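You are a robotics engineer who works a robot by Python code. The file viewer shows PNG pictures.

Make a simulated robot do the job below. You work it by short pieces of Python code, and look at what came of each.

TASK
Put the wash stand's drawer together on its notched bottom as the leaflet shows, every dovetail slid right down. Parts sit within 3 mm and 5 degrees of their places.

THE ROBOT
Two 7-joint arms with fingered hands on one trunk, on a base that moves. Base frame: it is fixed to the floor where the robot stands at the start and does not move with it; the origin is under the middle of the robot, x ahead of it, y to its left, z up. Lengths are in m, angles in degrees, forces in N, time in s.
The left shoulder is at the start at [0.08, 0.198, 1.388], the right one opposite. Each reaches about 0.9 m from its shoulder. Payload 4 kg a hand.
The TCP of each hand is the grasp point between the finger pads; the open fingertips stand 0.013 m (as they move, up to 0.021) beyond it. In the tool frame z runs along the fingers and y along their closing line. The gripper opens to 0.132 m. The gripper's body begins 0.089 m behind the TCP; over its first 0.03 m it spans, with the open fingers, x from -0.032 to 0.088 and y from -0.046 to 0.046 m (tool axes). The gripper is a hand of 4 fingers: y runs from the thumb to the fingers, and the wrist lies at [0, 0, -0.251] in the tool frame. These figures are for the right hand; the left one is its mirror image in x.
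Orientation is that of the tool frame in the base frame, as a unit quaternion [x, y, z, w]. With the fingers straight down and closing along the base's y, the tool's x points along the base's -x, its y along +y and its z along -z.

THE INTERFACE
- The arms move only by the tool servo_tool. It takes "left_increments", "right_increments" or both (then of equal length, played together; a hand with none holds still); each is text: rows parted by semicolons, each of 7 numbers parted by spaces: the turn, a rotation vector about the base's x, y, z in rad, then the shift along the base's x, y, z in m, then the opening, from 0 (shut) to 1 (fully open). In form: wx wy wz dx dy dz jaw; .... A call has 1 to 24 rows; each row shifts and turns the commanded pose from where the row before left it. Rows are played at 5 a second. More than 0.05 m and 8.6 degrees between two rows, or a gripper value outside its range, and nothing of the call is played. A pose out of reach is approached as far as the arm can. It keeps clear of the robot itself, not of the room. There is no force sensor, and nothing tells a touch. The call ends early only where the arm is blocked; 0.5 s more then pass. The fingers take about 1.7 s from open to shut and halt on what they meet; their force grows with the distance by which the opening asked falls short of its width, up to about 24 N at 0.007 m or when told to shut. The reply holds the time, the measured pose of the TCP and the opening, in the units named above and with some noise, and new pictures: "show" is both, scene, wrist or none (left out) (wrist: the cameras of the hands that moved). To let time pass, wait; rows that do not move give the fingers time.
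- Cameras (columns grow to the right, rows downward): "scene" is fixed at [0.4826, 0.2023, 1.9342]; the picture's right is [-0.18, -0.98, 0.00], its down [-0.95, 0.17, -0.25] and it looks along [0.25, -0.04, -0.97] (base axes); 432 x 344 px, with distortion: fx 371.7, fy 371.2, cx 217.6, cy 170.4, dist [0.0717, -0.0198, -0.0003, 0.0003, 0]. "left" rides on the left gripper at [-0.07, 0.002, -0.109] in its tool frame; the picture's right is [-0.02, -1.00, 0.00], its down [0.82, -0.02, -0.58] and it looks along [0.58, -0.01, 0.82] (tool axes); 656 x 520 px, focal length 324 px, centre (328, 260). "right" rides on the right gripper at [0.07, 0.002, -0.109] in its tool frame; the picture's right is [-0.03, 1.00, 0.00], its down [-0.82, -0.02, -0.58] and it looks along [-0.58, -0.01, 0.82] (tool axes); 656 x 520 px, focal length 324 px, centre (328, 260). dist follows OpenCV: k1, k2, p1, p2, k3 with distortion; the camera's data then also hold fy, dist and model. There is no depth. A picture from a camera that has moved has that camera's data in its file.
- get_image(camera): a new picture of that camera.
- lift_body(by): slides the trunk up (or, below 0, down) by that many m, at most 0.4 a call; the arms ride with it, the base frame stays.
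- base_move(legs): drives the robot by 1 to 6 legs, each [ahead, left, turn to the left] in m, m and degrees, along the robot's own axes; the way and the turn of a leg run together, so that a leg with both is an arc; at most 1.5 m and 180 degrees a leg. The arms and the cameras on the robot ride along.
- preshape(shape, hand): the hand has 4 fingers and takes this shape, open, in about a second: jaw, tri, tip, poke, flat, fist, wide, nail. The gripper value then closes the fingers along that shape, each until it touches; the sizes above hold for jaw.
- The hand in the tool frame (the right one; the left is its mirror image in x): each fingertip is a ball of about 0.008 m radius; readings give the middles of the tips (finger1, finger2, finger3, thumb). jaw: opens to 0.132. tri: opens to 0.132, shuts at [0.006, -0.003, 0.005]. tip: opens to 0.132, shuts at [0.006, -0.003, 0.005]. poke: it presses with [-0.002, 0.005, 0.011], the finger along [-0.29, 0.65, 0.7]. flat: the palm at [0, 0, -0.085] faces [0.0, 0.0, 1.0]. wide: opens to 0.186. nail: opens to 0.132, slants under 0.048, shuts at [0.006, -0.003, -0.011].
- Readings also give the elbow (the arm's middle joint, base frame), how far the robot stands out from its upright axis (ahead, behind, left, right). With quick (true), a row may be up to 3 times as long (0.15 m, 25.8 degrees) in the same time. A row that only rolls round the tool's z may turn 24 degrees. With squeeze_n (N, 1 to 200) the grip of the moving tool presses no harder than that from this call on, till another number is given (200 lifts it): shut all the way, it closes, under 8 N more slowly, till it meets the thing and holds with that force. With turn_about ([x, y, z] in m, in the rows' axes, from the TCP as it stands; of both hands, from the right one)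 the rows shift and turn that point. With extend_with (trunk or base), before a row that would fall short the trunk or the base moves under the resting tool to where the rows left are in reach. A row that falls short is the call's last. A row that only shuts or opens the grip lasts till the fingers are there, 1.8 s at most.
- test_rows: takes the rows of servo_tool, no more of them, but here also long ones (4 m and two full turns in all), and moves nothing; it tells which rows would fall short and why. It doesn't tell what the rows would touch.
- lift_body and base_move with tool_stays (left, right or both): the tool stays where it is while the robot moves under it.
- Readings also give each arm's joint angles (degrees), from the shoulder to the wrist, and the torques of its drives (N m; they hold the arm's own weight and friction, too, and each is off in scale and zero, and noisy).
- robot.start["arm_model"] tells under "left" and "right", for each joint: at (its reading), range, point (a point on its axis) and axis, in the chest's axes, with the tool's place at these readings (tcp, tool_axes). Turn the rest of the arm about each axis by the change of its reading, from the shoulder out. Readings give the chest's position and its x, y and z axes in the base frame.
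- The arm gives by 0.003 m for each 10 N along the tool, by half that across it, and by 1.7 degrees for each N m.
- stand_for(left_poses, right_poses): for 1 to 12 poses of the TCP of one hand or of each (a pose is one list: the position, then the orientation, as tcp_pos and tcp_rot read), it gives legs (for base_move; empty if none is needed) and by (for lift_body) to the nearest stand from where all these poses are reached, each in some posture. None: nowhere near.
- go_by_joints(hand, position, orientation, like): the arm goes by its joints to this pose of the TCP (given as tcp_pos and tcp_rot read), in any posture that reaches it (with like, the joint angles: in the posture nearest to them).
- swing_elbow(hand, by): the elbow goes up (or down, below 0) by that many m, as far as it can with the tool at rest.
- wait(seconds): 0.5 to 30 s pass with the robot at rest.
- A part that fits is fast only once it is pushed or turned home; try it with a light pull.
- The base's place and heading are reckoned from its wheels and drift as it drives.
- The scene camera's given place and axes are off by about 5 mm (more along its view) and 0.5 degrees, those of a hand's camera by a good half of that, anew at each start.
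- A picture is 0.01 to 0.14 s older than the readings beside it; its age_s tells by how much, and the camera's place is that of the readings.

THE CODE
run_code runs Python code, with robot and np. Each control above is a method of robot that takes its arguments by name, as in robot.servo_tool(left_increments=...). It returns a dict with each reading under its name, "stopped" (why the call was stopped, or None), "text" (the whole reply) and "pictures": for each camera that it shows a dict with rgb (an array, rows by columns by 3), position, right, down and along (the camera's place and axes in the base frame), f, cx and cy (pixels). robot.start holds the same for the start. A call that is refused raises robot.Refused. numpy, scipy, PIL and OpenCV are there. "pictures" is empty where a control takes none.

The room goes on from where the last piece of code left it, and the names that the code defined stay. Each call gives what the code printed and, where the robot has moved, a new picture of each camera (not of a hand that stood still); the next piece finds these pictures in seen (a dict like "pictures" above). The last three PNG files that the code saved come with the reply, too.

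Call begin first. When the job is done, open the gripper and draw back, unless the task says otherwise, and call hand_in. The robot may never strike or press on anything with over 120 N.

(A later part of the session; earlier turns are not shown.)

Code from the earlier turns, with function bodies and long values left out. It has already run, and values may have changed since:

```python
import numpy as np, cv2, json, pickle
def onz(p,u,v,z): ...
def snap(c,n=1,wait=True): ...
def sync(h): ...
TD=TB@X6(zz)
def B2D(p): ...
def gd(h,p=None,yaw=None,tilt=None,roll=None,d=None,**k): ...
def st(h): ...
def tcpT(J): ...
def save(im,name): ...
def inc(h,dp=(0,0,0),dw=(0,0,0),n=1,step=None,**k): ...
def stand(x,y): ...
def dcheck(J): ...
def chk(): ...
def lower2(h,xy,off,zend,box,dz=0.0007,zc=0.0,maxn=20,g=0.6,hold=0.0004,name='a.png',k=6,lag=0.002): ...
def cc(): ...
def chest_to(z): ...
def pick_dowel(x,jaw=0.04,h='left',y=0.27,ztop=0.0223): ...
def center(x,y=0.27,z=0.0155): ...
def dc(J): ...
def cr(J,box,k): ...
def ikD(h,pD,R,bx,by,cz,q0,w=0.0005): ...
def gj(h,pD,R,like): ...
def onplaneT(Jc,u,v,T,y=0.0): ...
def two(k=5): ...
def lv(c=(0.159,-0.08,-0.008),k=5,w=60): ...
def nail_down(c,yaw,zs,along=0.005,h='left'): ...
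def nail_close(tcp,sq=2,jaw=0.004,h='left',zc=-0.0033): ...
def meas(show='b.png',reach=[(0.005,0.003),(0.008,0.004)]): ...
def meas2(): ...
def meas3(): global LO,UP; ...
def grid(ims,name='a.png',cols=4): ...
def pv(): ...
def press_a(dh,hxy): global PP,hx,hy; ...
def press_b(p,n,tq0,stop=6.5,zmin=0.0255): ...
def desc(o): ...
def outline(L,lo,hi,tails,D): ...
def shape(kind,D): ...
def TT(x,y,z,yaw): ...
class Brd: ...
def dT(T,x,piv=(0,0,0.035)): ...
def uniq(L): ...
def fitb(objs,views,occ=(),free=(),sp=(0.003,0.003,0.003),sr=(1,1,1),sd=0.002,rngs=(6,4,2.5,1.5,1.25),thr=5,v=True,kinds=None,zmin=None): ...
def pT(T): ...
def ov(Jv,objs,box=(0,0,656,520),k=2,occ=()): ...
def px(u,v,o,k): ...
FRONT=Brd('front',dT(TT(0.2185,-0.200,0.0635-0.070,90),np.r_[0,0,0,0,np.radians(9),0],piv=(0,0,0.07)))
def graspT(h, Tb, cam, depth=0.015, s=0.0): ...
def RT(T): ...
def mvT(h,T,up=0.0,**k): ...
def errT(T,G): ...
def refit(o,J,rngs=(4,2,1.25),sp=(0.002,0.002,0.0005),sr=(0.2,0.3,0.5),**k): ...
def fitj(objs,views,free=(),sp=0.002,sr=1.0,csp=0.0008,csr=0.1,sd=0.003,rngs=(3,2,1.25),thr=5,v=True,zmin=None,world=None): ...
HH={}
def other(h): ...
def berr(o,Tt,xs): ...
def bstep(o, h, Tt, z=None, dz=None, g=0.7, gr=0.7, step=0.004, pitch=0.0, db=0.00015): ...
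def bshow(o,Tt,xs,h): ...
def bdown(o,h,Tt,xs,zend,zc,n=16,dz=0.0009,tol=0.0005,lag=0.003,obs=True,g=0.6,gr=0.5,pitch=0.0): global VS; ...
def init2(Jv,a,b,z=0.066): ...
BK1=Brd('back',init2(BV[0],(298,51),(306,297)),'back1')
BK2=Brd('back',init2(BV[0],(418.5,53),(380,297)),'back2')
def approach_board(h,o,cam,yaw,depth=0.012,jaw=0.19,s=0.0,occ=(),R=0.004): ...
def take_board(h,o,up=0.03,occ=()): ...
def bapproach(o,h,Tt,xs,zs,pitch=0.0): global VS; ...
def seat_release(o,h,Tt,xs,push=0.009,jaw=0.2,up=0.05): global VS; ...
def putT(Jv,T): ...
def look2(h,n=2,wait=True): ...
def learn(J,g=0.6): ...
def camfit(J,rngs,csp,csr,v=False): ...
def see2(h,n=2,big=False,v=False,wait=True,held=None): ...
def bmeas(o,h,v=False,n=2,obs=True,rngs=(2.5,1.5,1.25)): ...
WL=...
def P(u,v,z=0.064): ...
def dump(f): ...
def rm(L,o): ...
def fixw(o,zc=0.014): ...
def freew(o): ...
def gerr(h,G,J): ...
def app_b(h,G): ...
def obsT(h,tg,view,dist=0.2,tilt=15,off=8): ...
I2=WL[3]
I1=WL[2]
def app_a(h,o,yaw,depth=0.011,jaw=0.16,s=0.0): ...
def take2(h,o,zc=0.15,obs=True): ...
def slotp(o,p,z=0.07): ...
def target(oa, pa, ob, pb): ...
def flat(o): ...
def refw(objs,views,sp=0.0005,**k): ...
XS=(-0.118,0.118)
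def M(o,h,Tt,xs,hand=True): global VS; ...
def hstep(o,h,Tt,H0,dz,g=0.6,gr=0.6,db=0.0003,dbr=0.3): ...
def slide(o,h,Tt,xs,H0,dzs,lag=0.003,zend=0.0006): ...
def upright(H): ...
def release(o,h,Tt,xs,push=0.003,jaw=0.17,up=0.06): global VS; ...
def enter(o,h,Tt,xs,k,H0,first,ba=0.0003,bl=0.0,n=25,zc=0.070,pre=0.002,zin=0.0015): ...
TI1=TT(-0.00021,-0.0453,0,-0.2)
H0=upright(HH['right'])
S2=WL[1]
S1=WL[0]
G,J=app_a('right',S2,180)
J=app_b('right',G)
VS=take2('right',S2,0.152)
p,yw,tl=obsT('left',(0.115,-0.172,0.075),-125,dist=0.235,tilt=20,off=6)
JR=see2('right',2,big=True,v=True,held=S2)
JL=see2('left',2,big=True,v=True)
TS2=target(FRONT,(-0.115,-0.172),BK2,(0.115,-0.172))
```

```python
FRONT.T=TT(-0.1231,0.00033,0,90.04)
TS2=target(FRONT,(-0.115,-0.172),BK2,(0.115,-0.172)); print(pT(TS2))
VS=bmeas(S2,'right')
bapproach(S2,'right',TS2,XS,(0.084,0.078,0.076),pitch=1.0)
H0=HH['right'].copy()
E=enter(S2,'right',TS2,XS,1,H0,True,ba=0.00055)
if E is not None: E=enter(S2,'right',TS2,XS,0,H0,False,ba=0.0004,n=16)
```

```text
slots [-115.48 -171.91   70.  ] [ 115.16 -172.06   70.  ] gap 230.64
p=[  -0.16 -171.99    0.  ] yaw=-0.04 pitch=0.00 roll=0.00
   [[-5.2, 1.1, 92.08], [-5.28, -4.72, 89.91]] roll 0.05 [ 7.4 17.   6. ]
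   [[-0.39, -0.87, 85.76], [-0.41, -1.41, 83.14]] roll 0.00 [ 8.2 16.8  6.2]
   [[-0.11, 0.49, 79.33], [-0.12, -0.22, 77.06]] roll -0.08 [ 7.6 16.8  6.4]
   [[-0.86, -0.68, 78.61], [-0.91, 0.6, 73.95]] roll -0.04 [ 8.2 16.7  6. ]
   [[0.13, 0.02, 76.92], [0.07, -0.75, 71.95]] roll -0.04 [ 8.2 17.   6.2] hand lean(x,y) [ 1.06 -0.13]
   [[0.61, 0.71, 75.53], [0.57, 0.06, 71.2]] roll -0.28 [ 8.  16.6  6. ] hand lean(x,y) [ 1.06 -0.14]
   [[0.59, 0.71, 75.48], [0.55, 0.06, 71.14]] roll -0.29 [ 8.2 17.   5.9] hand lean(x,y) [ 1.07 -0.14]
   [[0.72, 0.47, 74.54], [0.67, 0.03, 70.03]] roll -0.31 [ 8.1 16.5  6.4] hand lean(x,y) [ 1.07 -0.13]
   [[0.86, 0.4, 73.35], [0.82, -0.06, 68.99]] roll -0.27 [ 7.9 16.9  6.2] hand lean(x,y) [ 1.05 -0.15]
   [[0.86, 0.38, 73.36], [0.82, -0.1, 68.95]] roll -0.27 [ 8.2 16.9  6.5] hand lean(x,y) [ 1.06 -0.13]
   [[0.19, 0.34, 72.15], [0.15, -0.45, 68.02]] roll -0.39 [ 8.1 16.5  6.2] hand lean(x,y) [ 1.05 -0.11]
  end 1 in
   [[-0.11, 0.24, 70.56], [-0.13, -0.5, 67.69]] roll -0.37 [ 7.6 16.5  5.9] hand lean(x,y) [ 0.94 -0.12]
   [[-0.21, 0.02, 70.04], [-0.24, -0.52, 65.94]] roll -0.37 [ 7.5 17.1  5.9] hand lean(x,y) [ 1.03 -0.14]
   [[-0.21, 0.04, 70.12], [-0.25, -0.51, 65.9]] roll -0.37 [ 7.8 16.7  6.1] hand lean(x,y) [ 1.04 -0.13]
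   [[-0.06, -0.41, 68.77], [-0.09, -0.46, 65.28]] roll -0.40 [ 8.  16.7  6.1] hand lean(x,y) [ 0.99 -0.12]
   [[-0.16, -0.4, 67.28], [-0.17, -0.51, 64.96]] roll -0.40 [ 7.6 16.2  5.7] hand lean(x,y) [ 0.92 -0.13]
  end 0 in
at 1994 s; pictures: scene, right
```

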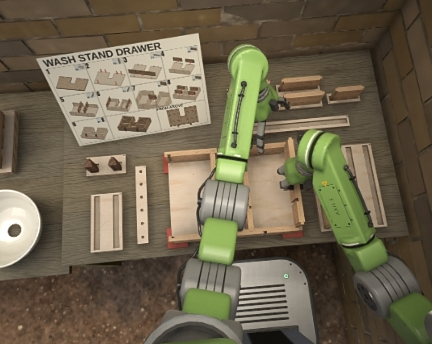

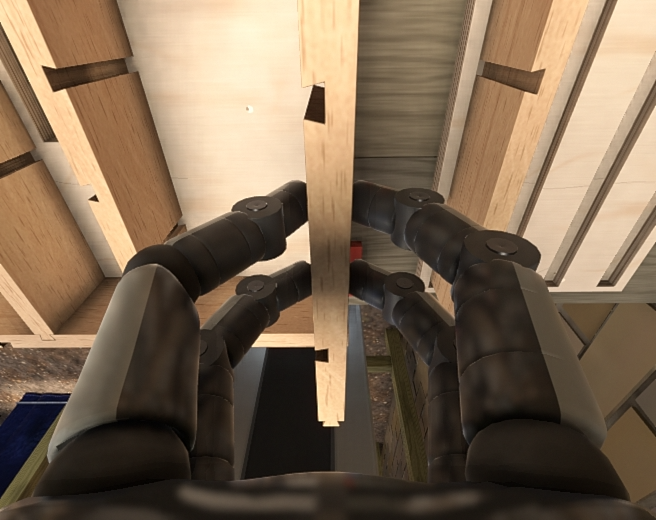

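```python
TS2[1,3]-=0.0002
H0=upright(HH['right'])
SL=[0.002,0.003,0.004,0.005,0.005,0.006,0.006,0.006,0.006,0.006,0.005,0.005,0.004,0.003,0.002,0.002,0.002]
E=slide(S2,'right',TS2,XS,H0,SL)
if E[:,2].max()<0.001:
    release(S2,'right',TS2,XS); refw([BK2,I1,S2],VS)
    save(ov(VS[1],[S2,I1,BK2,FRONT],k=2),'a.png')
```

```text
[[-0.04, -0.25, 65.28], [-0.04, -0.19, 63.7]] roll -0.27 [ 8.  17.   6.3] hand lean(x,y) [ 0.46 -0.11]
   [[-0.46, -0.42, 62.28], [-0.46, -0.26, 61.92]] roll -0.34 [ 7.5 16.2  5.8] hand lean(x,y) [ 0.34 -0.09]
   [[-0.41, -0.15, 57.21], [-0.41, -0.25, 58.19]] roll -0.65 [ 7.7 15.9  6.3] hand lean(x,y) [-0.1 -0. ]
   [[0.23, -0.26, 53.78], [0.23, -0.28, 52.39]] roll -0.44 [ 8.1 16.8  6.1] hand lean(x,y) [ 0.04 -0.03]
   [[0.15, -0.22, 46.98], [0.15, -0.23, 47.6]] roll -0.66 [ 7.6 16.8  6.2] hand lean(x,y) [-0.11 -0.  ]
   [[0.42, -0.15, 41.83], [0.42, -0.24, 41.45]] roll -0.40 [ 7.7 16.6  6.7] hand lean(x,y) [-0.05 -0.02]
   [[0.05, -0.15, 35.99], [0.05, -0.13, 36.6]] roll -0.35 [ 7.8 16.7  6.3] hand lean(x,y) [-0.08 -0.06]
   [[-0.27, -0.08, 29.28], [-0.27, -0.31, 30.62]] roll -0.40 [ 7.1 15.4  5.8] hand lean(x,y) [-0.21 -0.04]
   [[0.08, -0.09, 23.5], [0.08, -0.27, 24.2]] roll -0.47 [ 7.1 16.3  6.5] hand lean(x,y) [-0.14 -0.01]
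   [[-0.0, -0.19, 17.83], [-0.0, -0.16, 18.36]] roll -0.38 [ 7.8 16.   6.4] hand lean(x,y) [-0.1  -0.01]
   [[-0.15, -0.15, 13.44], [-0.15, -0.17, 13.27]] roll -0.28 [ 7.8 16.2  6.4] hand lean(x,y) [-0.07 -0.05]
   [[-0.51, -0.25, 8.24], [-0.51, -0.59, 7.57]] roll -0.22 [ 7.6 16.2  6.5] hand lean(x,y) [-0.08 -0.08]
   [[-0.52, -0.2, 4.28], [-0.52, -0.53, 3.49]] roll -0.25 [ 7.4 15.6  5.9] hand lean(x,y) [-0.08 -0.02]
   [[-0.49, -0.25, 1.39], [-0.49, -0.59, 0.67]] roll -0.16 [ 7.3 14.6  5.8] hand lean(x,y) [-0.07 -0.08]
   [[-0.4, -0.35, 0.17], [-0.4, -0.56, -0.27]] roll -0.21 [ 6.7 14.9  5.4] hand lean(x,y) [-0.1  -0.04]
   [[-0.37, -0.34, 0.04], [-0.37, -0.55, -0.26]] roll -0.18 [ 5.6 12.2  5.1] hand lean(x,y) [-0.22 -0.09]
  fit n=1489 inl=1306 med=0.22 [(0, 0, 151), (0, -1, 454), (1, 0, 251), (1, -1, 633)] cam [[0.1, 0.4, 0.0], [-0.1, 0.1, -0.2]]
   side2 p=[  -0.47 -172.5     0.21] yaw=-0.03 pitch=0.07 roll=-0.20 sd [0.1  0.07 0.12] [0.09 0.07 0.04]
[[-0.31, -0.32, 0.36], [-0.31, -0.3, 0.07]]
  fit n=1524 inl=1335 med=0.20 [(0, 1, 150), (0, 2, 163), (0, -1, 303), (1, 0, 162), (1, 1, 187), (1, 2, 252), (1, -1, 307)] cam [[0.1, -0.2, -0.1], [-0.2, -0.2, -0.1]]
   back2 p=[ 122.02 -108.46    0.  ] yaw=-89.92 pitch=-0.00 roll=0.00 sd [0.1  0.16 0.01] [0.   0.   0.06]
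   inner1 p=[ -0.51 -44.83  -0.  ] yaw=-0.13 pitch=-0.00 roll=0.00 sd [0.08 0.09 0.01] [0.   0.   0.04]
   side2 p=[  -0.45 -172.43    0.  ] yaw=-0.04 pitch=0.00 roll=-0.00 sd [0.1  0.07 0.01] [0.   0.   0.03]
at 2019 s; pictures: scene, right, a.png
```

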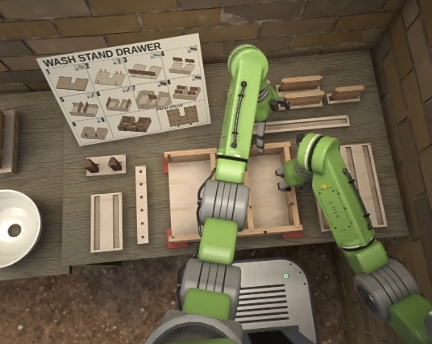

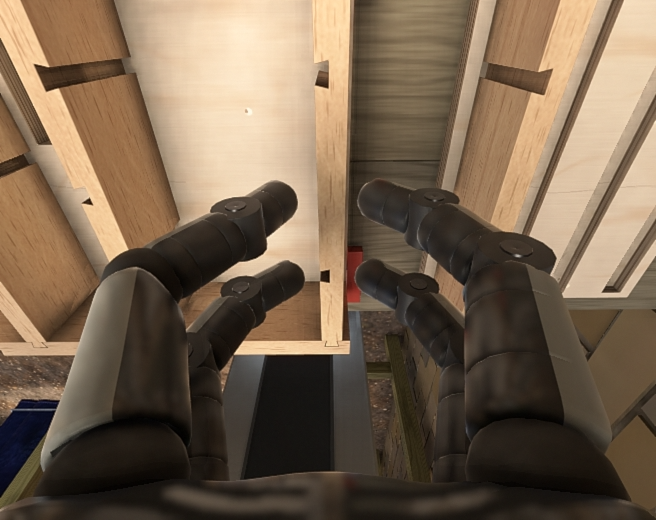

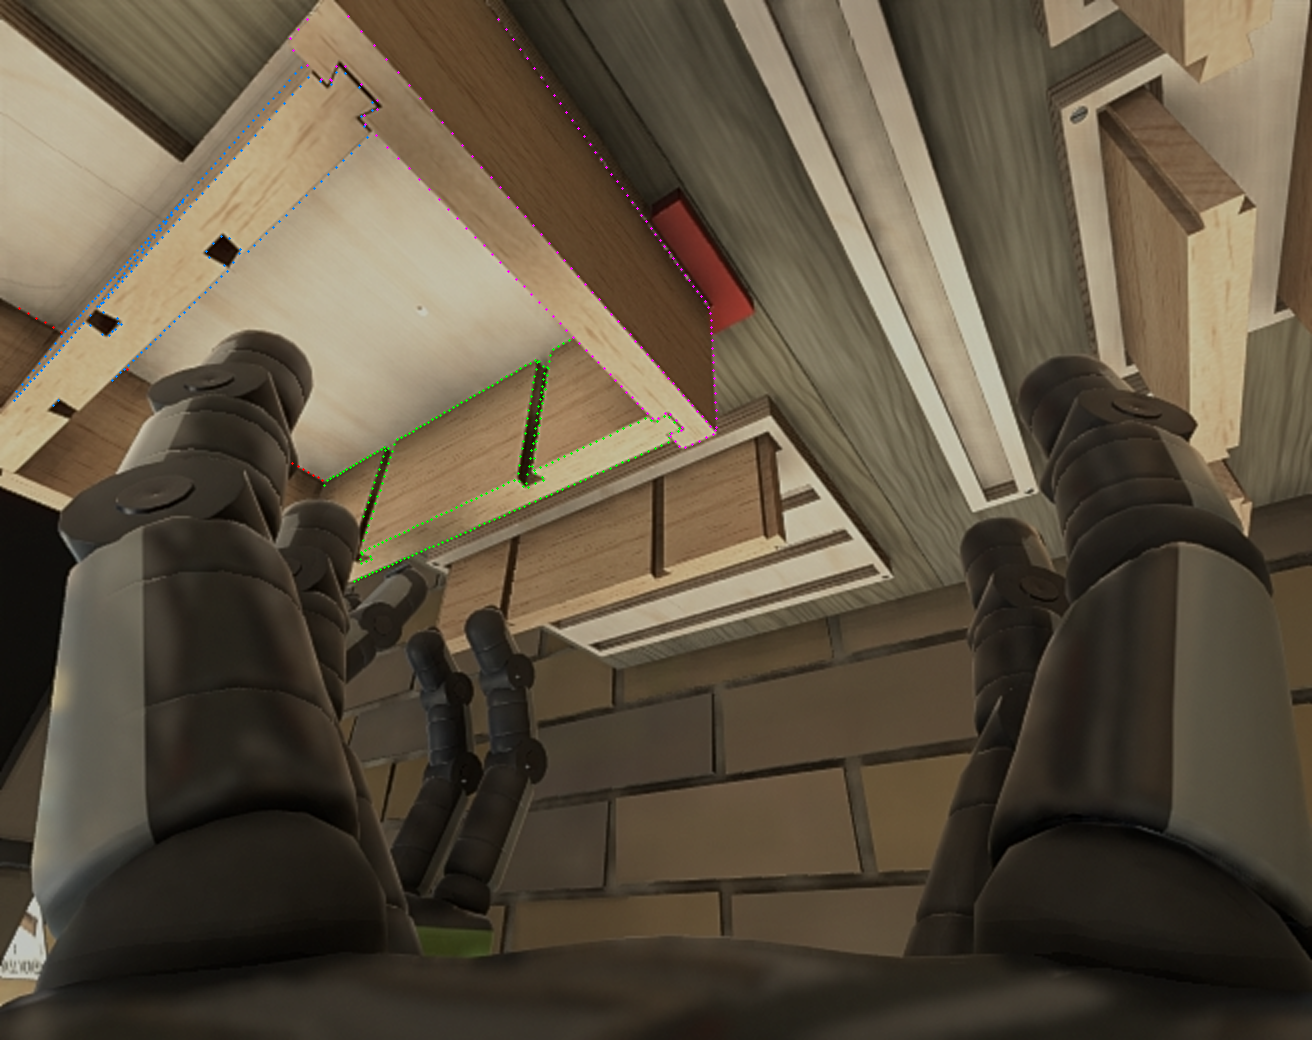

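```python
S=snap('scene')
dump(onz)
```

```text
onz: ray p, u v () o, d z, o 2 [] - * d 2 [] / + return_value
at 2019 s; pictures: scene
```

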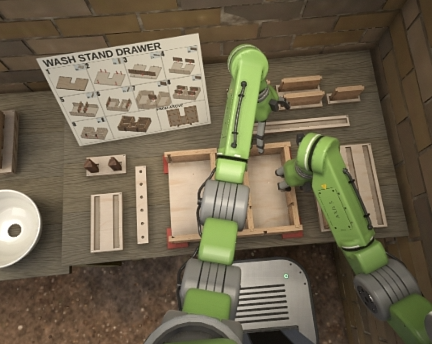

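```python
sync('left'); sync('right')
gd('right',(0.0,-0.25,0.135),yaw=180,tilt=0,roll=0)
gd('right',(0.0,-0.26,0.135),yaw=90,astep=7); gd('right',(0.0,-0.27,0.13),yaw=0,astep=7); st('right')
JR=see2('right',2,big=True,v=True)
G,J=app_a('right',S1,0)
J=app_b('right',G)
save(ov(J,[S1,S2],k=2),'a.png')
```

```text
right t=2026.5 D=[   0.  -273.   129.4] ang=[-0.2  0.3 -0.1] err=[ 0.  -3.  -0.6] w=21.9 q=[-4.5, -28.1, 57.9, 84.7, 116.1, 152.6, 31.6] el=[-0.29 -0.3   0.29]
  cam right 343 314 0.11 [0.02 0.   0.01] [-0.  0.  0.]
  cam right 315 297 0.10 [ 0.67 -0.54  0.35] [ 0.11 -0.11 -0.06]
  cam right 294 274 0.13 [-0.09  0.17 -0.27] [-0.03  0.02 -0.08]
  grasp err [ -0.9   0.5 -40.4] [-0.21  0.25  0.  ]
right t=2029.5 D=[  -0.4 -269.2   98.1] ang=[ 0.8  0.  -0.1] err=[4.4 2.2 0.1] w=20.6 q=[-5.2, -26.1, 51.3, 86.1, 122.7, 144.5, 37.7] el=[-0.3  -0.3   0.27]
  cam right 247 216 0.17 [ 0.06 -0.58 -0.17] [ 0.03 -0.01  0.  ]
  grasp err [  0.6   0.3 -22.6] [0.26 0.11 0.01]
  cam right 245 218 0.19 [0.22 0.88 0.21] [-0.06 -0.06  0.05]
  grasp err [  0.9  -1.7 -12.7] [0.3  0.15 0.02]
  cam right 219 194 0.17 [ 0.06 -0.28 -0.11] [-0.06  0.01 -0.02]
  grasp err [-1.2  0.7  0.1] [-0.23 -0.33  0.01]
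right t=2033.9 D=[  -0.8 -268.8   57.7] ang=[ 0.8  0.6 -0.1] err=[ 4.   2.9 -0.3] w=20.6 q=[-5.1, -22.3, 42.4, 86.0, 129.5, 135.4, 44.4] el=[-0.3  -0.3   0.26]
at 2034 s; pictures: scene, right, a.png
```

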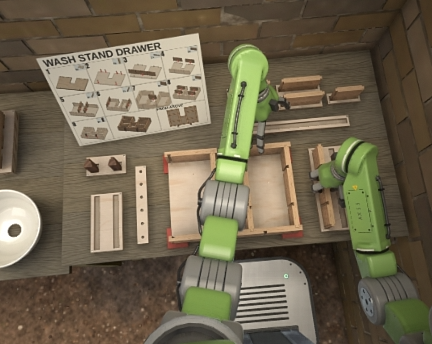

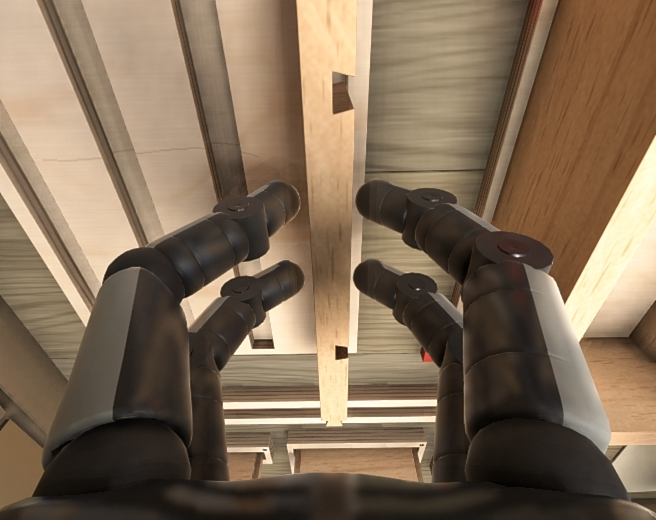

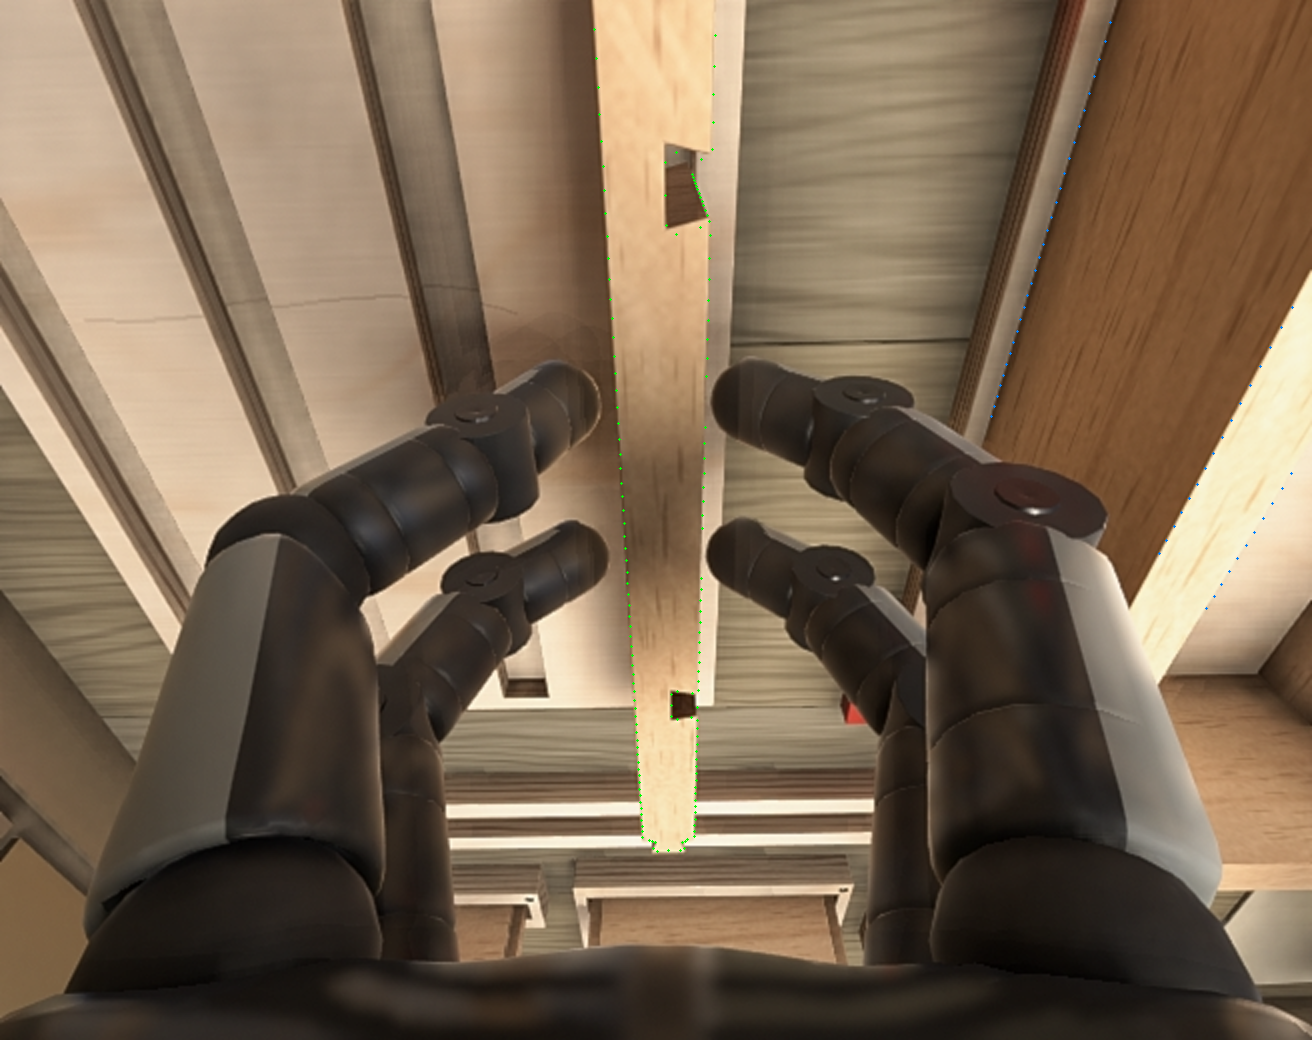

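```python
VS=take2('right',S1,0.152)
Sp=S if isinstance(S,dict) and 'position' in S else seen['scene']
zt=TD[2,3]-0.012
a=onz(Sp,78,146,zt); b=onz(Sp,210,124,zt); print(B2D(a),B2D(b),np.linalg.norm(a-b))
for z in (0.15,0.2,0.22,0.25):
    c=onz(Sp,36,57,zt+z); d=onz(Sp,198,34,zt+z); print(z,B2D(c),B2D(d),np.linalg.norm(c-d))
```

```text
held p=[  -4.67 -272.36   -5.89] yaw=-0.33 pitch=-0.17 roll=-0.11
right t=2036.1 D=[   1.3 -267.8   56.2] ang=[0.8 0.7 0. ] err=[ 6.1  3.9 -1.8] w=10.6 q=[-5.2, -22.3, 42.3, 85.9, 129.5, 135.4, 44.5] el=[-0.3  -0.3   0.26]
lifted p=[  -5.07 -272.83   89.8 ] yaw=-0.64 pitch=-0.27 roll=-0.22
[[-0.9999 -0.0121  0.0113  0.0008]
 [-0.0121  0.9999  0.002  -0.0006]
 [-0.0113  0.0019 -0.9999  0.0634]
 [ 0.      0.      0.      1.    ]]
right t=2039.9 D=[  -0.5 -268.7  152.3] ang=[ 0.8  0.5 -0.1] err=[3.2 2.9 0.3] w=10.7 q=[-5.1, -32.3, 67.7, 79.1, 115.5, 153.4, 30.4] el=[-0.29 -0.3   0.31]
[ 0.192   0.4586 -0.012 ] [ 0.2344  0.0422 -0.012 ] 0.4185476537027313
0.15 [0.4143 0.5232 0.138 ] [0.458  0.0581 0.138 ] 0.4671379704487327
0.2 [0.382  0.4988 0.188 ] [0.4234 0.0578 0.188 ] 0.4429440417520913
0.22 [0.369  0.4891 0.208 ] [0.4096 0.0577 0.208 ] 0.43326647027343484
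0.25 [0.3496 0.4744 0.238 ] [0.3888 0.0575 0.238 ] 0.41875011305545
at 2040 s; pictures: scene, right
```

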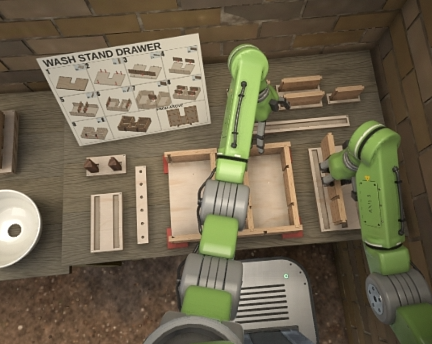

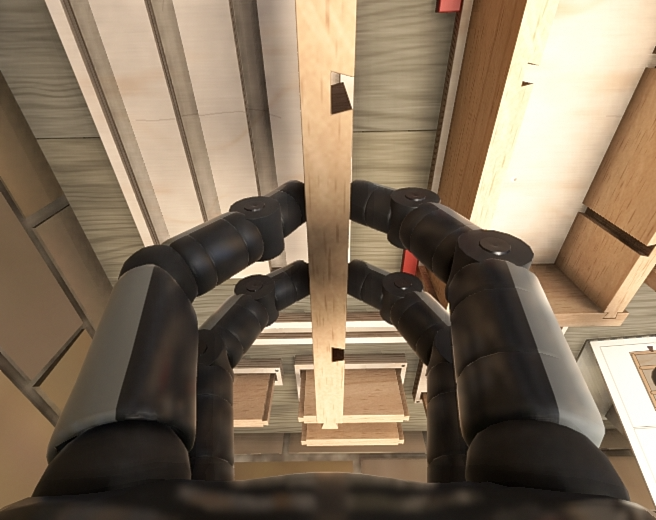

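```python
sync('left'); sync('right')
gd('left',(0.155,0.02,0.155),step=0.025)
gd('right',(0.0,-0.2,0.154),yaw=0,tilt=0,roll=0,step=0.02)
gd('right',(0.0,-0.18,0.154),yaw=90,astep=5); gd('right',(0.0,-0.16,0.154),yaw=180,astep=5); st('right')
stand(-0.41,0.12); sync('left'); sync('right'); st('left')
p,yw,tl=obsT('left',(0.115,0.172,0.075),-125,dist=0.235,tilt=20,off=6)
gd('left',p,yaw=yw,tilt=tl,step=0.02); st('left')
gd('right',(0.0,0.172,0.153),yaw=180,tilt=0,roll=0,step=0.02); st('right')
JR=see2('right',2,big=True,v=True,held=S1); JL=see2('left',2,big=True,v=True)
fitj([S1],[JR,JL],rngs=(5,3,2,1.25),sp=0.002,sr=0.7)
HH['right']=np.linalg.inv(tcpT(JR))@S1.T
refw([BK1,FRONT,I2],[JR,JL])
TS1=target(BK1,(0.115,0.172),FRONT,(-0.115,0.172)); print(pT(TS1))
save(ov(JL,[S1,I2,BK1,FRONT],k=2),'a.png')
```

```text
right t=2051.1 D=[   1.1 -160.4  154.6] ang=[180.3  -0.1  -0.2] err=[ 1.1 -0.4  0.6] w=10.8 q=[-23.0, -36.7, 89.4, 54.9, 127.6, 137.6, -118.7] el=[-0.28 -0.28  0.35]
base at [-0.4081  0.131 ] [0.2933, 0.3002, -4.9] None
left t=2053.6 D=[155.7 258.2 155. ] ang=[-305.3   20.1   -0. ] err=[0. 0. 0.] w=132.0 q=[-0.8, 25.4, 31.8, 48.7, 87.0, -158.0, -139.6] el=[-0.1   0.33  0.34]
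left t=2054.4 D=[159.9 231.1 149.5] ang=[-305.1   20.1   -0.2] err=[ 0.2 -1.2 -0.3] w=132.0 q=[-3.6, 27.7, 27.8, 49.8, 83.5, -153.7, -140.8] el=[-0.1   0.32  0.35]
right t=2055.8 D=[  0.  169.4 150.2] ang=[180.   -0.2  -0.4] err=[ 0.  -2.6 -2.8] w=10.5 q=[-35.3, -22.0, 81.2, 48.3, 127.6, 137.6, -106.3] el=[-0.25 -0.01  0.34]
  cam right 447 427 0.23 [ 0.09 -0.12 -0.02] [ 0.03  0.04 -0.01]
  cam left 1104 905 0.20 [ 0.01 -0.01  0.01] [ 0.  0. -0.]
  fit n=1827 inl=1601 med=0.19 [(0, 0, 122), (0, -1, 448), (1, 0, 189), (1, -1, 1068)] cam [[-0.0, -0.0, 0.0], [0.0, 0.0, -0.0]]
   side1 p=[  3.1  162.6   88.07] yaw=177.79 pitch=-0.50 roll=0.48 sd [0.11 0.09 0.11] [0.1  0.05 0.03]
  fit n=1536 inl=1330 med=0.19 [(0, 1, 53), (0, 2, 148), (0, -1, 251), (1, 0, 195), (1, 1, 129), (1, 2, 50), (1, -1, 710)] cam [[0.2, -0.4, 0.2], [-0.3, 0.1, 0.1]]
   back1 p=[121.75 109.18   0.  ] yaw=-90.07 pitch=-0.00 roll=0.00 sd [0.12 0.17 0.01] [0.   0.   0.07]
   front p=[-123.04    0.07    0.  ] yaw=90.27 pitch=-0.00 roll=0.00 sd [0.14 0.18 0.01] [0.   0.   0.07]
   inner2 p=[-0.6  45.15 -0.  ] yaw=-179.89 pitch=-0.00 roll=0.00 sd [0.11 0.1  0.01] [0.   0.   0.07]
slots [114.33 172.74  70.  ] [-116.36  172.35   70.  ] gap 230.70
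p=[ -1.01 172.54   0.  ] yaw=-179.90 pitch=0.00 roll=0.00
at 2057 s; pictures: scene, right, left, a.png
```

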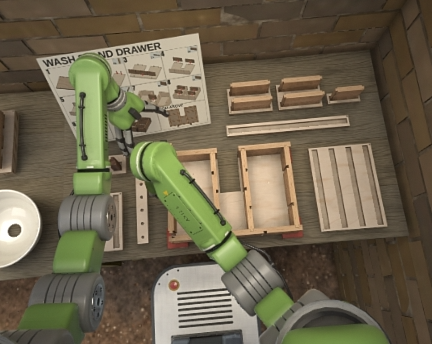

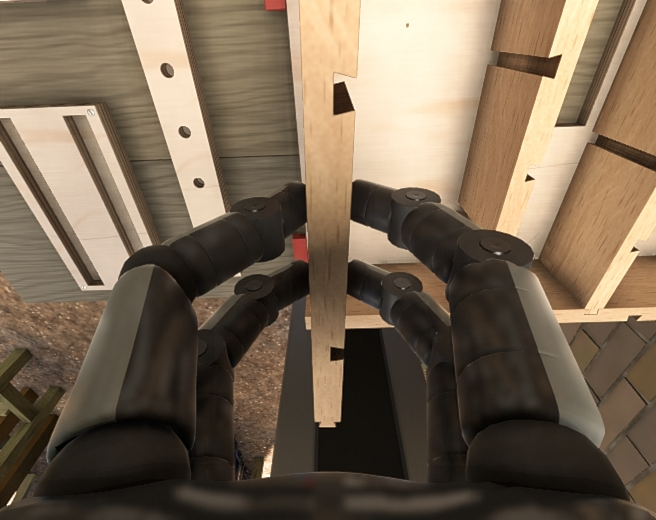

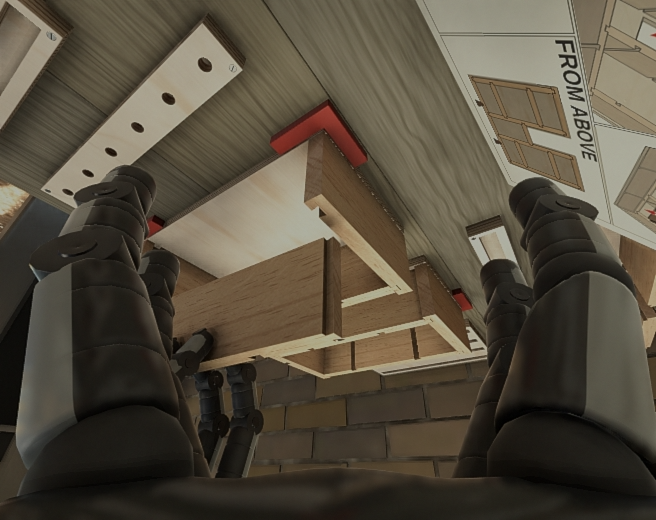

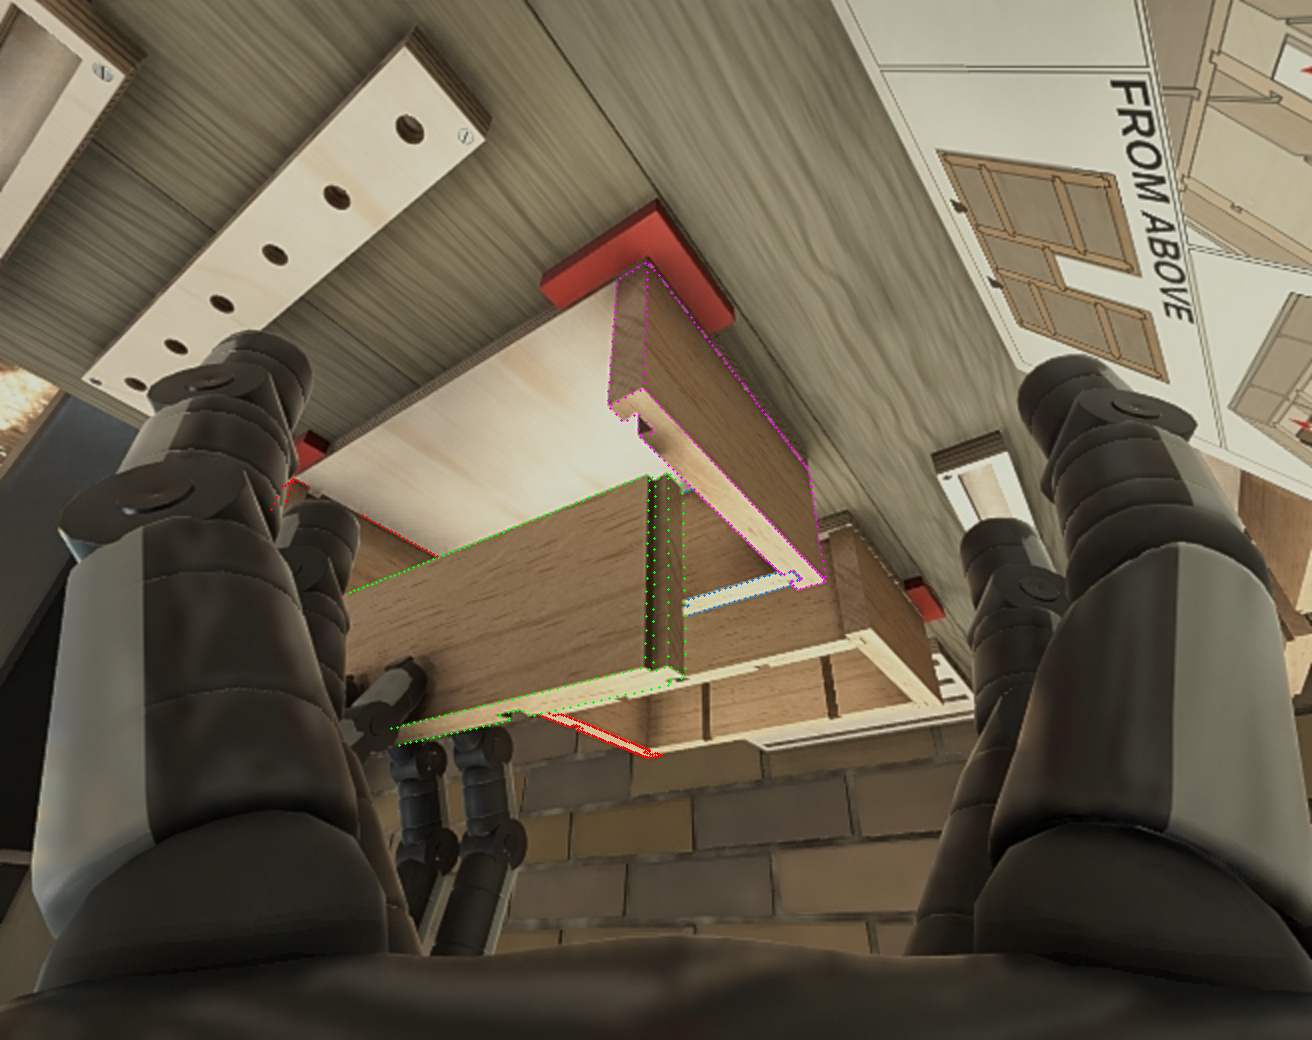

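```python
FRONT.T=TT(-0.12305,0.00015,0,90.17)
TS1=target(BK1,(0.115,0.172),FRONT,(-0.115,0.172)); print(pT(TS1))
VS=bmeas(S1,'right')
bapproach(S1,'right',TS1,XS,(0.084,0.078,0.076),pitch=-1.0)
H0=HH['right'].copy()
E=enter(S1,'right',TS1,XS,0,H0,True,ba=0.0004)
if E is not None: E=enter(S1,'right',TS1,XS,1,H0,False,ba=0.0002,n=16)
```

```text
slots [114.33 172.74  70.  ] [-116.06  172.42   70.  ] gap 230.40
p=[ -0.86 172.58   0.  ] yaw=-179.92 pitch=0.00 roll=0.00
   [[3.27, -14.92, 86.75], [3.46, -5.4, 89.04]] roll 0.19 [10. 18.  6.]
   [[0.79, 0.24, 83.93], [0.81, 0.92, 86.92]] roll -0.12 [10.2 18.2  6.1]
   [[-0.5, -0.03, 75.63], [-0.46, 0.66, 79.66]] roll -0.16 [10.3 18.8  6.4]
   [[-1.04, -0.05, 74.14], [-0.99, 1.55, 79.15]] roll -0.06 [10.7 18.4  6.3]
   [[0.61, 0.34, 73.94], [0.63, 0.06, 77.03]] roll 0.01 [10.3 18.4  6.3] hand lean(x,y) [ 0.61 -0.23]
   [[1.59, -0.23, 71.73], [1.62, -0.55, 74.92]] roll -0.02 [10.8 18.2  6.1] hand lean(x,y) [ 0.63 -0.26]
   [[0.72, -0.18, 71.31], [0.75, -0.43, 74.51]] roll 0.03 [10.2 18.1  6.2] hand lean(x,y) [ 0.64 -0.26]
   [[0.7, -0.18, 71.3], [0.72, -0.55, 74.54]] roll 0.03 [10.5 18.1  6.2] hand lean(x,y) [ 0.65 -0.28]
   [[-0.34, -0.06, 69.75], [-0.32, -0.4, 73.05]] roll 0.03 [10.2 18.   5.9] hand lean(x,y) [ 0.65 -0.26]
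   [[1.07, -1.35, 69.83], [1.09, -0.22, 72.69]] roll -0.01 [10.2 18.3  6.5] hand lean(x,y) [ 0.65 -0.26]
   [[0.21, -0.75, 68.65], [0.23, 0.41, 71.53]] roll -0.01 [10.2 18.3  6.4] hand lean(x,y) [ 0.65 -0.27]
   [[0.62, -0.43, 68.21], [0.63, 0.43, 70.12]] roll 0.32 [10.6 17.6  6.1] hand lean(x,y) [ 0.65 -0.2 ]
  end 0 in
   [[0.51, -0.49, 67.84], [0.53, 0.31, 70.15]] roll 0.30 [10.3 18.4  6.2] hand lean(x,y) [ 0.68 -0.22]
   [[-0.62, -0.78, 66.5], [-0.6, -0.21, 69.36]] roll 0.25 [10.5 18.4  6.3] hand lean(x,y) [ 0.74 -0.23]
   [[-0.62, -0.77, 66.47], [-0.6, -0.58, 69.2]] roll 0.29 [10.8 18.2  6.4] hand lean(x,y) [ 0.74 -0.2 ]
   [[-0.25, -0.66, 65.9], [-0.24, -0.44, 67.61]] roll 0.41 [10.  17.8  6.4] hand lean(x,y) [ 0.69 -0.19]
  end 1 in
at 2073 s; pictures: scene, right
```

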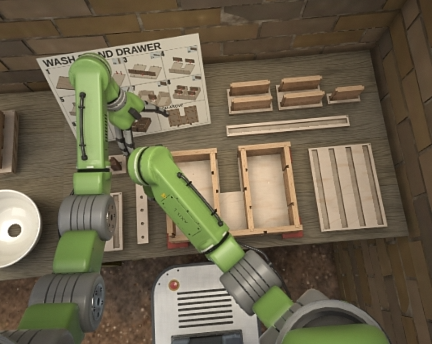

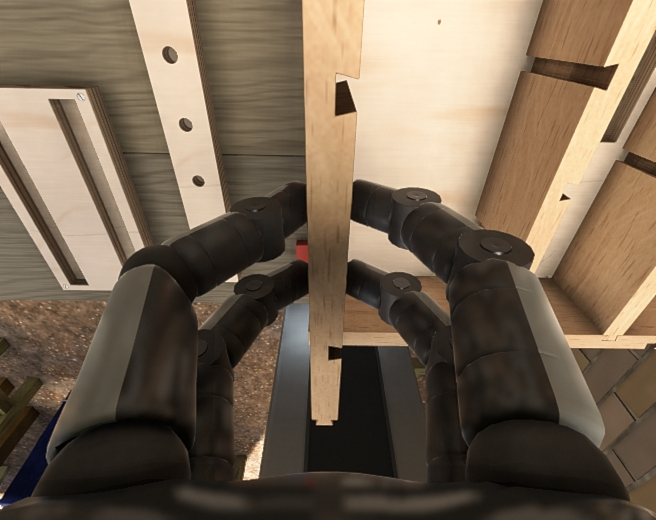

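```python
TS1[1,3]-=0.0003
H0=upright(HH['right'])
E=slide(S1,'right',TS1,XS,H0,SL)
if E[:,2].max()<0.001:
    release(S1,'right',TS1,XS); refw([BK1,I2,S1],VS)
    save(ov(VS[1],[S1,I2,BK1,FRONT],k=2),'a.png')
```

```text
[[-0.26, -0.37, 63.81], [-0.25, -0.12, 66.08]] roll -0.02 [10.2 18.2  6.3] hand lean(x,y) [ 0.73 -0.24]
   [[-0.52, -0.49, 61.48], [-0.52, -0.08, 61.94]] roll 0.34 [10.4 18.4  6.6] hand lean(x,y) [ 0.3  -0.13]
   [[-0.24, -0.44, 56.63], [-0.23, -0.17, 59.27]] roll 0.62 [10.6 17.9  6.5] hand lean(x,y) [ 0.39 -0.13]
   [[0.15, -0.72, 53.01], [0.15, -0.22, 53.18]] roll -0.28 [ 9.9 17.5  6.6] hand lean(x,y) [-0.1  -0.34]
   [[0.09, -0.51, 46.99], [0.09, -0.21, 47.95]] roll 0.01 [10.5 18.1  6.4] hand lean(x,y) [-0.06 -0.3 ]
   [[0.09, -0.43, 42.07], [0.09, -0.05, 41.76]] roll 0.03 [10.6 18.1  6.6] hand lean(x,y) [-0.13 -0.3 ]
   [[-0.0, -0.54, 36.61], [-0.0, -0.06, 36.94]] roll 0.15 [10.  17.6  6.1] hand lean(x,y) [0.   0.15]
   [[0.36, -0.05, 30.41], [0.37, 0.29, 29.38]] roll 0.48 [10.8 18.4  6.5] hand lean(x,y) [-0.08  0.46]
   [[0.04, -0.11, 23.99], [0.04, 0.46, 23.53]] roll 0.02 [10.2 17.3  6.4] hand lean(x,y) [-0.01 -0.11]
   [[0.36, 0.39, 18.59], [0.36, 0.51, 17.97]] roll -0.05 [10.2 17.7  6.5] hand lean(x,y) [-0.01 -0.03]
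   [[0.74, 0.78, 12.83], [0.74, 0.43, 12.35]] roll 0.04 [10.7 17.9  6.6] hand lean(x,y) [0.01 0.02]
   [[1.09, 0.95, 9.16], [1.1, 0.18, 7.58]] roll -0.08 [10.2 17.1  6.3] hand lean(x,y) [-0.01 -0.03]
   [[0.78, 0.76, 4.79], [0.78, 0.04, 4.0]] roll -0.08 [10.  17.4  6.4] hand lean(x,y) [ 0.01 -0.07]
   [[1.52, 1.19, 1.58], [1.52, 0.32, 0.65]] roll -0.07 [11.3 18.   6.7] hand lean(x,y) [0.09 0.02]
   [[1.32, 0.83, 0.54], [1.32, 0.32, 0.22]] roll -0.06 [10.  16.8  5.9] hand lean(x,y) [ 0.07 -0.03]
   [[1.34, 0.83, 0.54], [1.34, 0.29, 0.25]] roll -0.11 [ 7.5 13.1  4.4] hand lean(x,y) [-0.12 -0.19]
  fit n=2016 inl=1734 med=0.20 [(0, 0, 142), (0, -1, 378), (1, 0, 111), (1, -1, 1385)] cam [[0.0, -0.4, 0.1], [0.1, -0.2, 0.2]]
   side1 p=[ -0.86 172.18  -0.65] yaw=179.97 pitch=-0.06 roll=-0.05 sd [0.18 0.17 0.15] [0.25 0.08 0.04]
[[0.0, -0.32, -0.76], [0.0, 0.13, -0.53]]
  fit n=2106 inl=1780 med=0.19 [(0, 1, 135), (0, 2, 142), (0, -1, 252), (1, 0, 184), (1, 1, 289), (1, 2, 174), (1, -1, 930)] cam [[-0.3, 0.1, 0.2], [0.2, -0.3, 0.4]]
   back1 p=[121.73 108.88   0.  ] yaw=-90.21 pitch=-0.00 roll=0.00 sd [0.11 0.17 0.01] [0.   0.   0.07]
   inner2 p=[-0.79 44.93  0.  ] yaw=-179.93 pitch=-0.00 roll=0.00 sd [0.1  0.08 0.01] [0.   0.   0.06]
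   side1 p=[ -0.45 172.26  -0.  ] yaw=179.98 pitch=-0.00 roll=-0.00 sd [0.15 0.06 0.01] [0.   0.   0.04]
at 2098 s; pictures: scene, right, a.png
```

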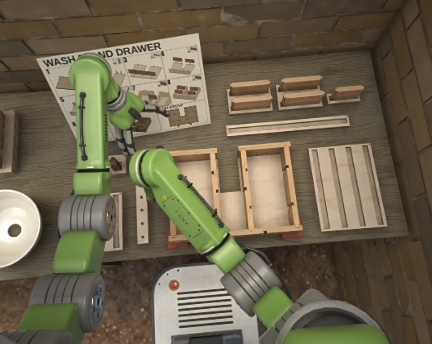

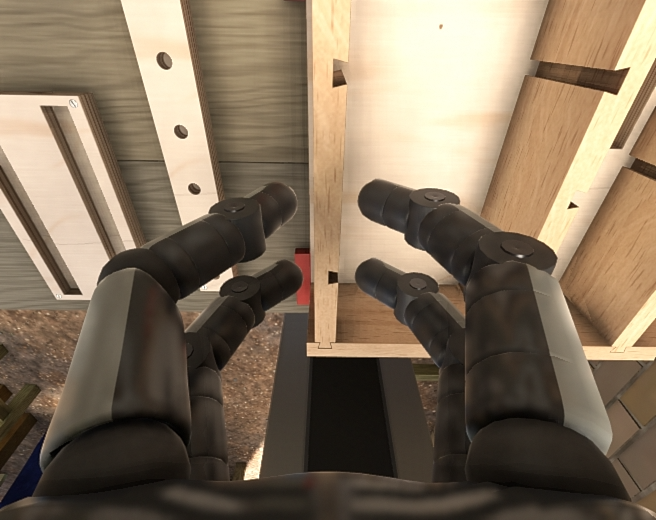

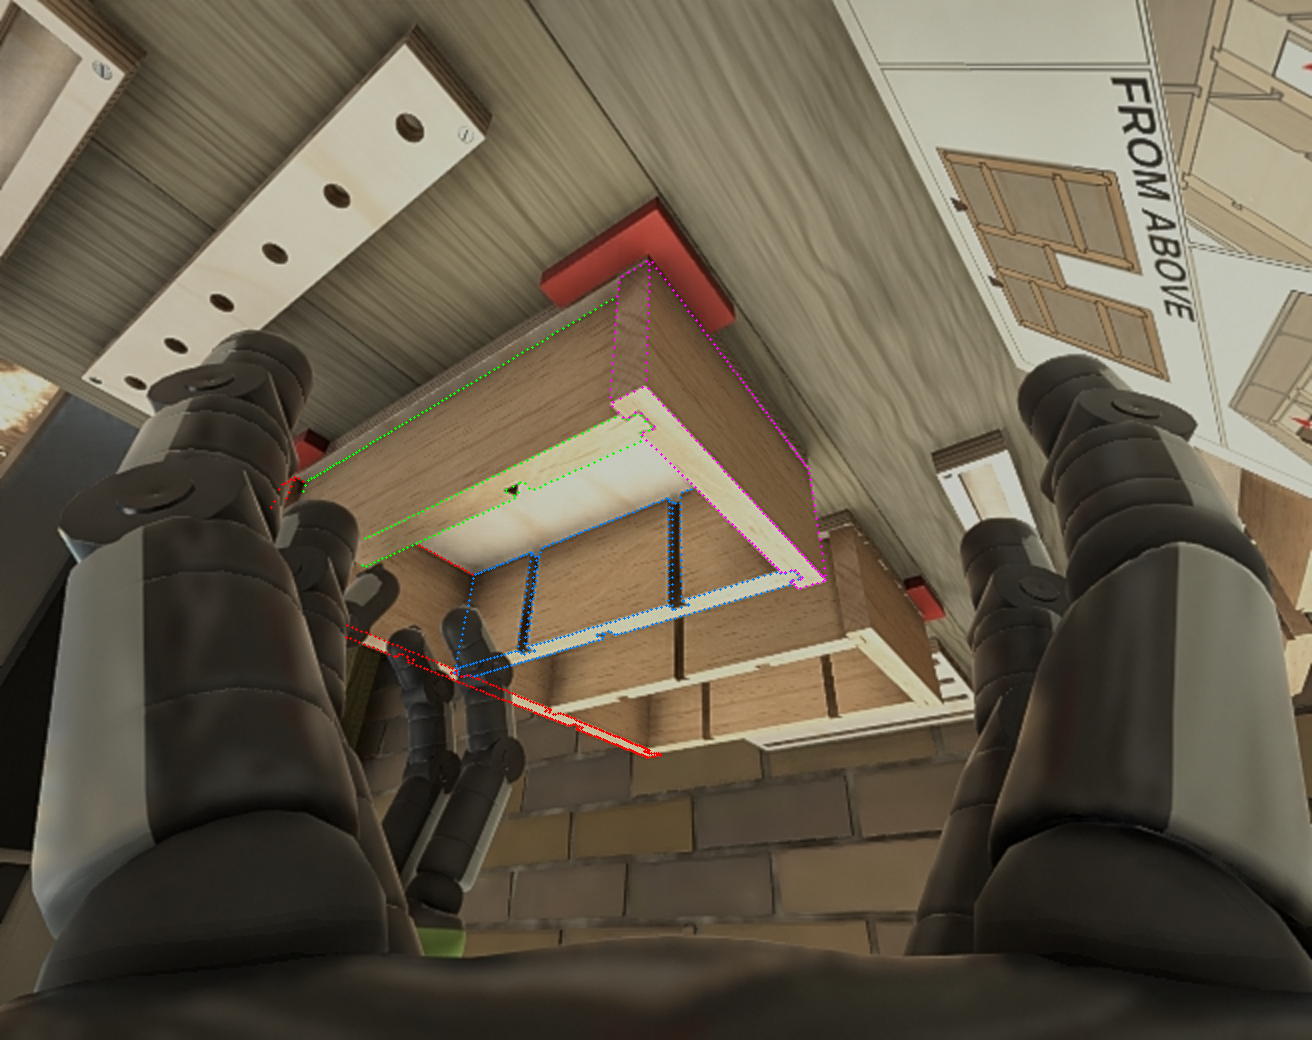

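```python
J1=see2('right',1)
sync('left'); sync('right')
gd('right',(0.0,0.172,0.14),yaw=180,tilt=0,roll=0)
gd('right',(0.0,-0.03,0.14),step=0.025)
J2=see2('right',2,big=True,v=True)
save(cr(J1,(200,330,460,490),5),'a.png'); save(cr(J2,(100,300,460,490),4),'b.png')
```

```text
cam right 700 520 0.31 [-0.02 -0.01 -0.  ] [ 0.   -0.    0.01]
at 2102 s; pictures: scene, right, a.png, b.png
```

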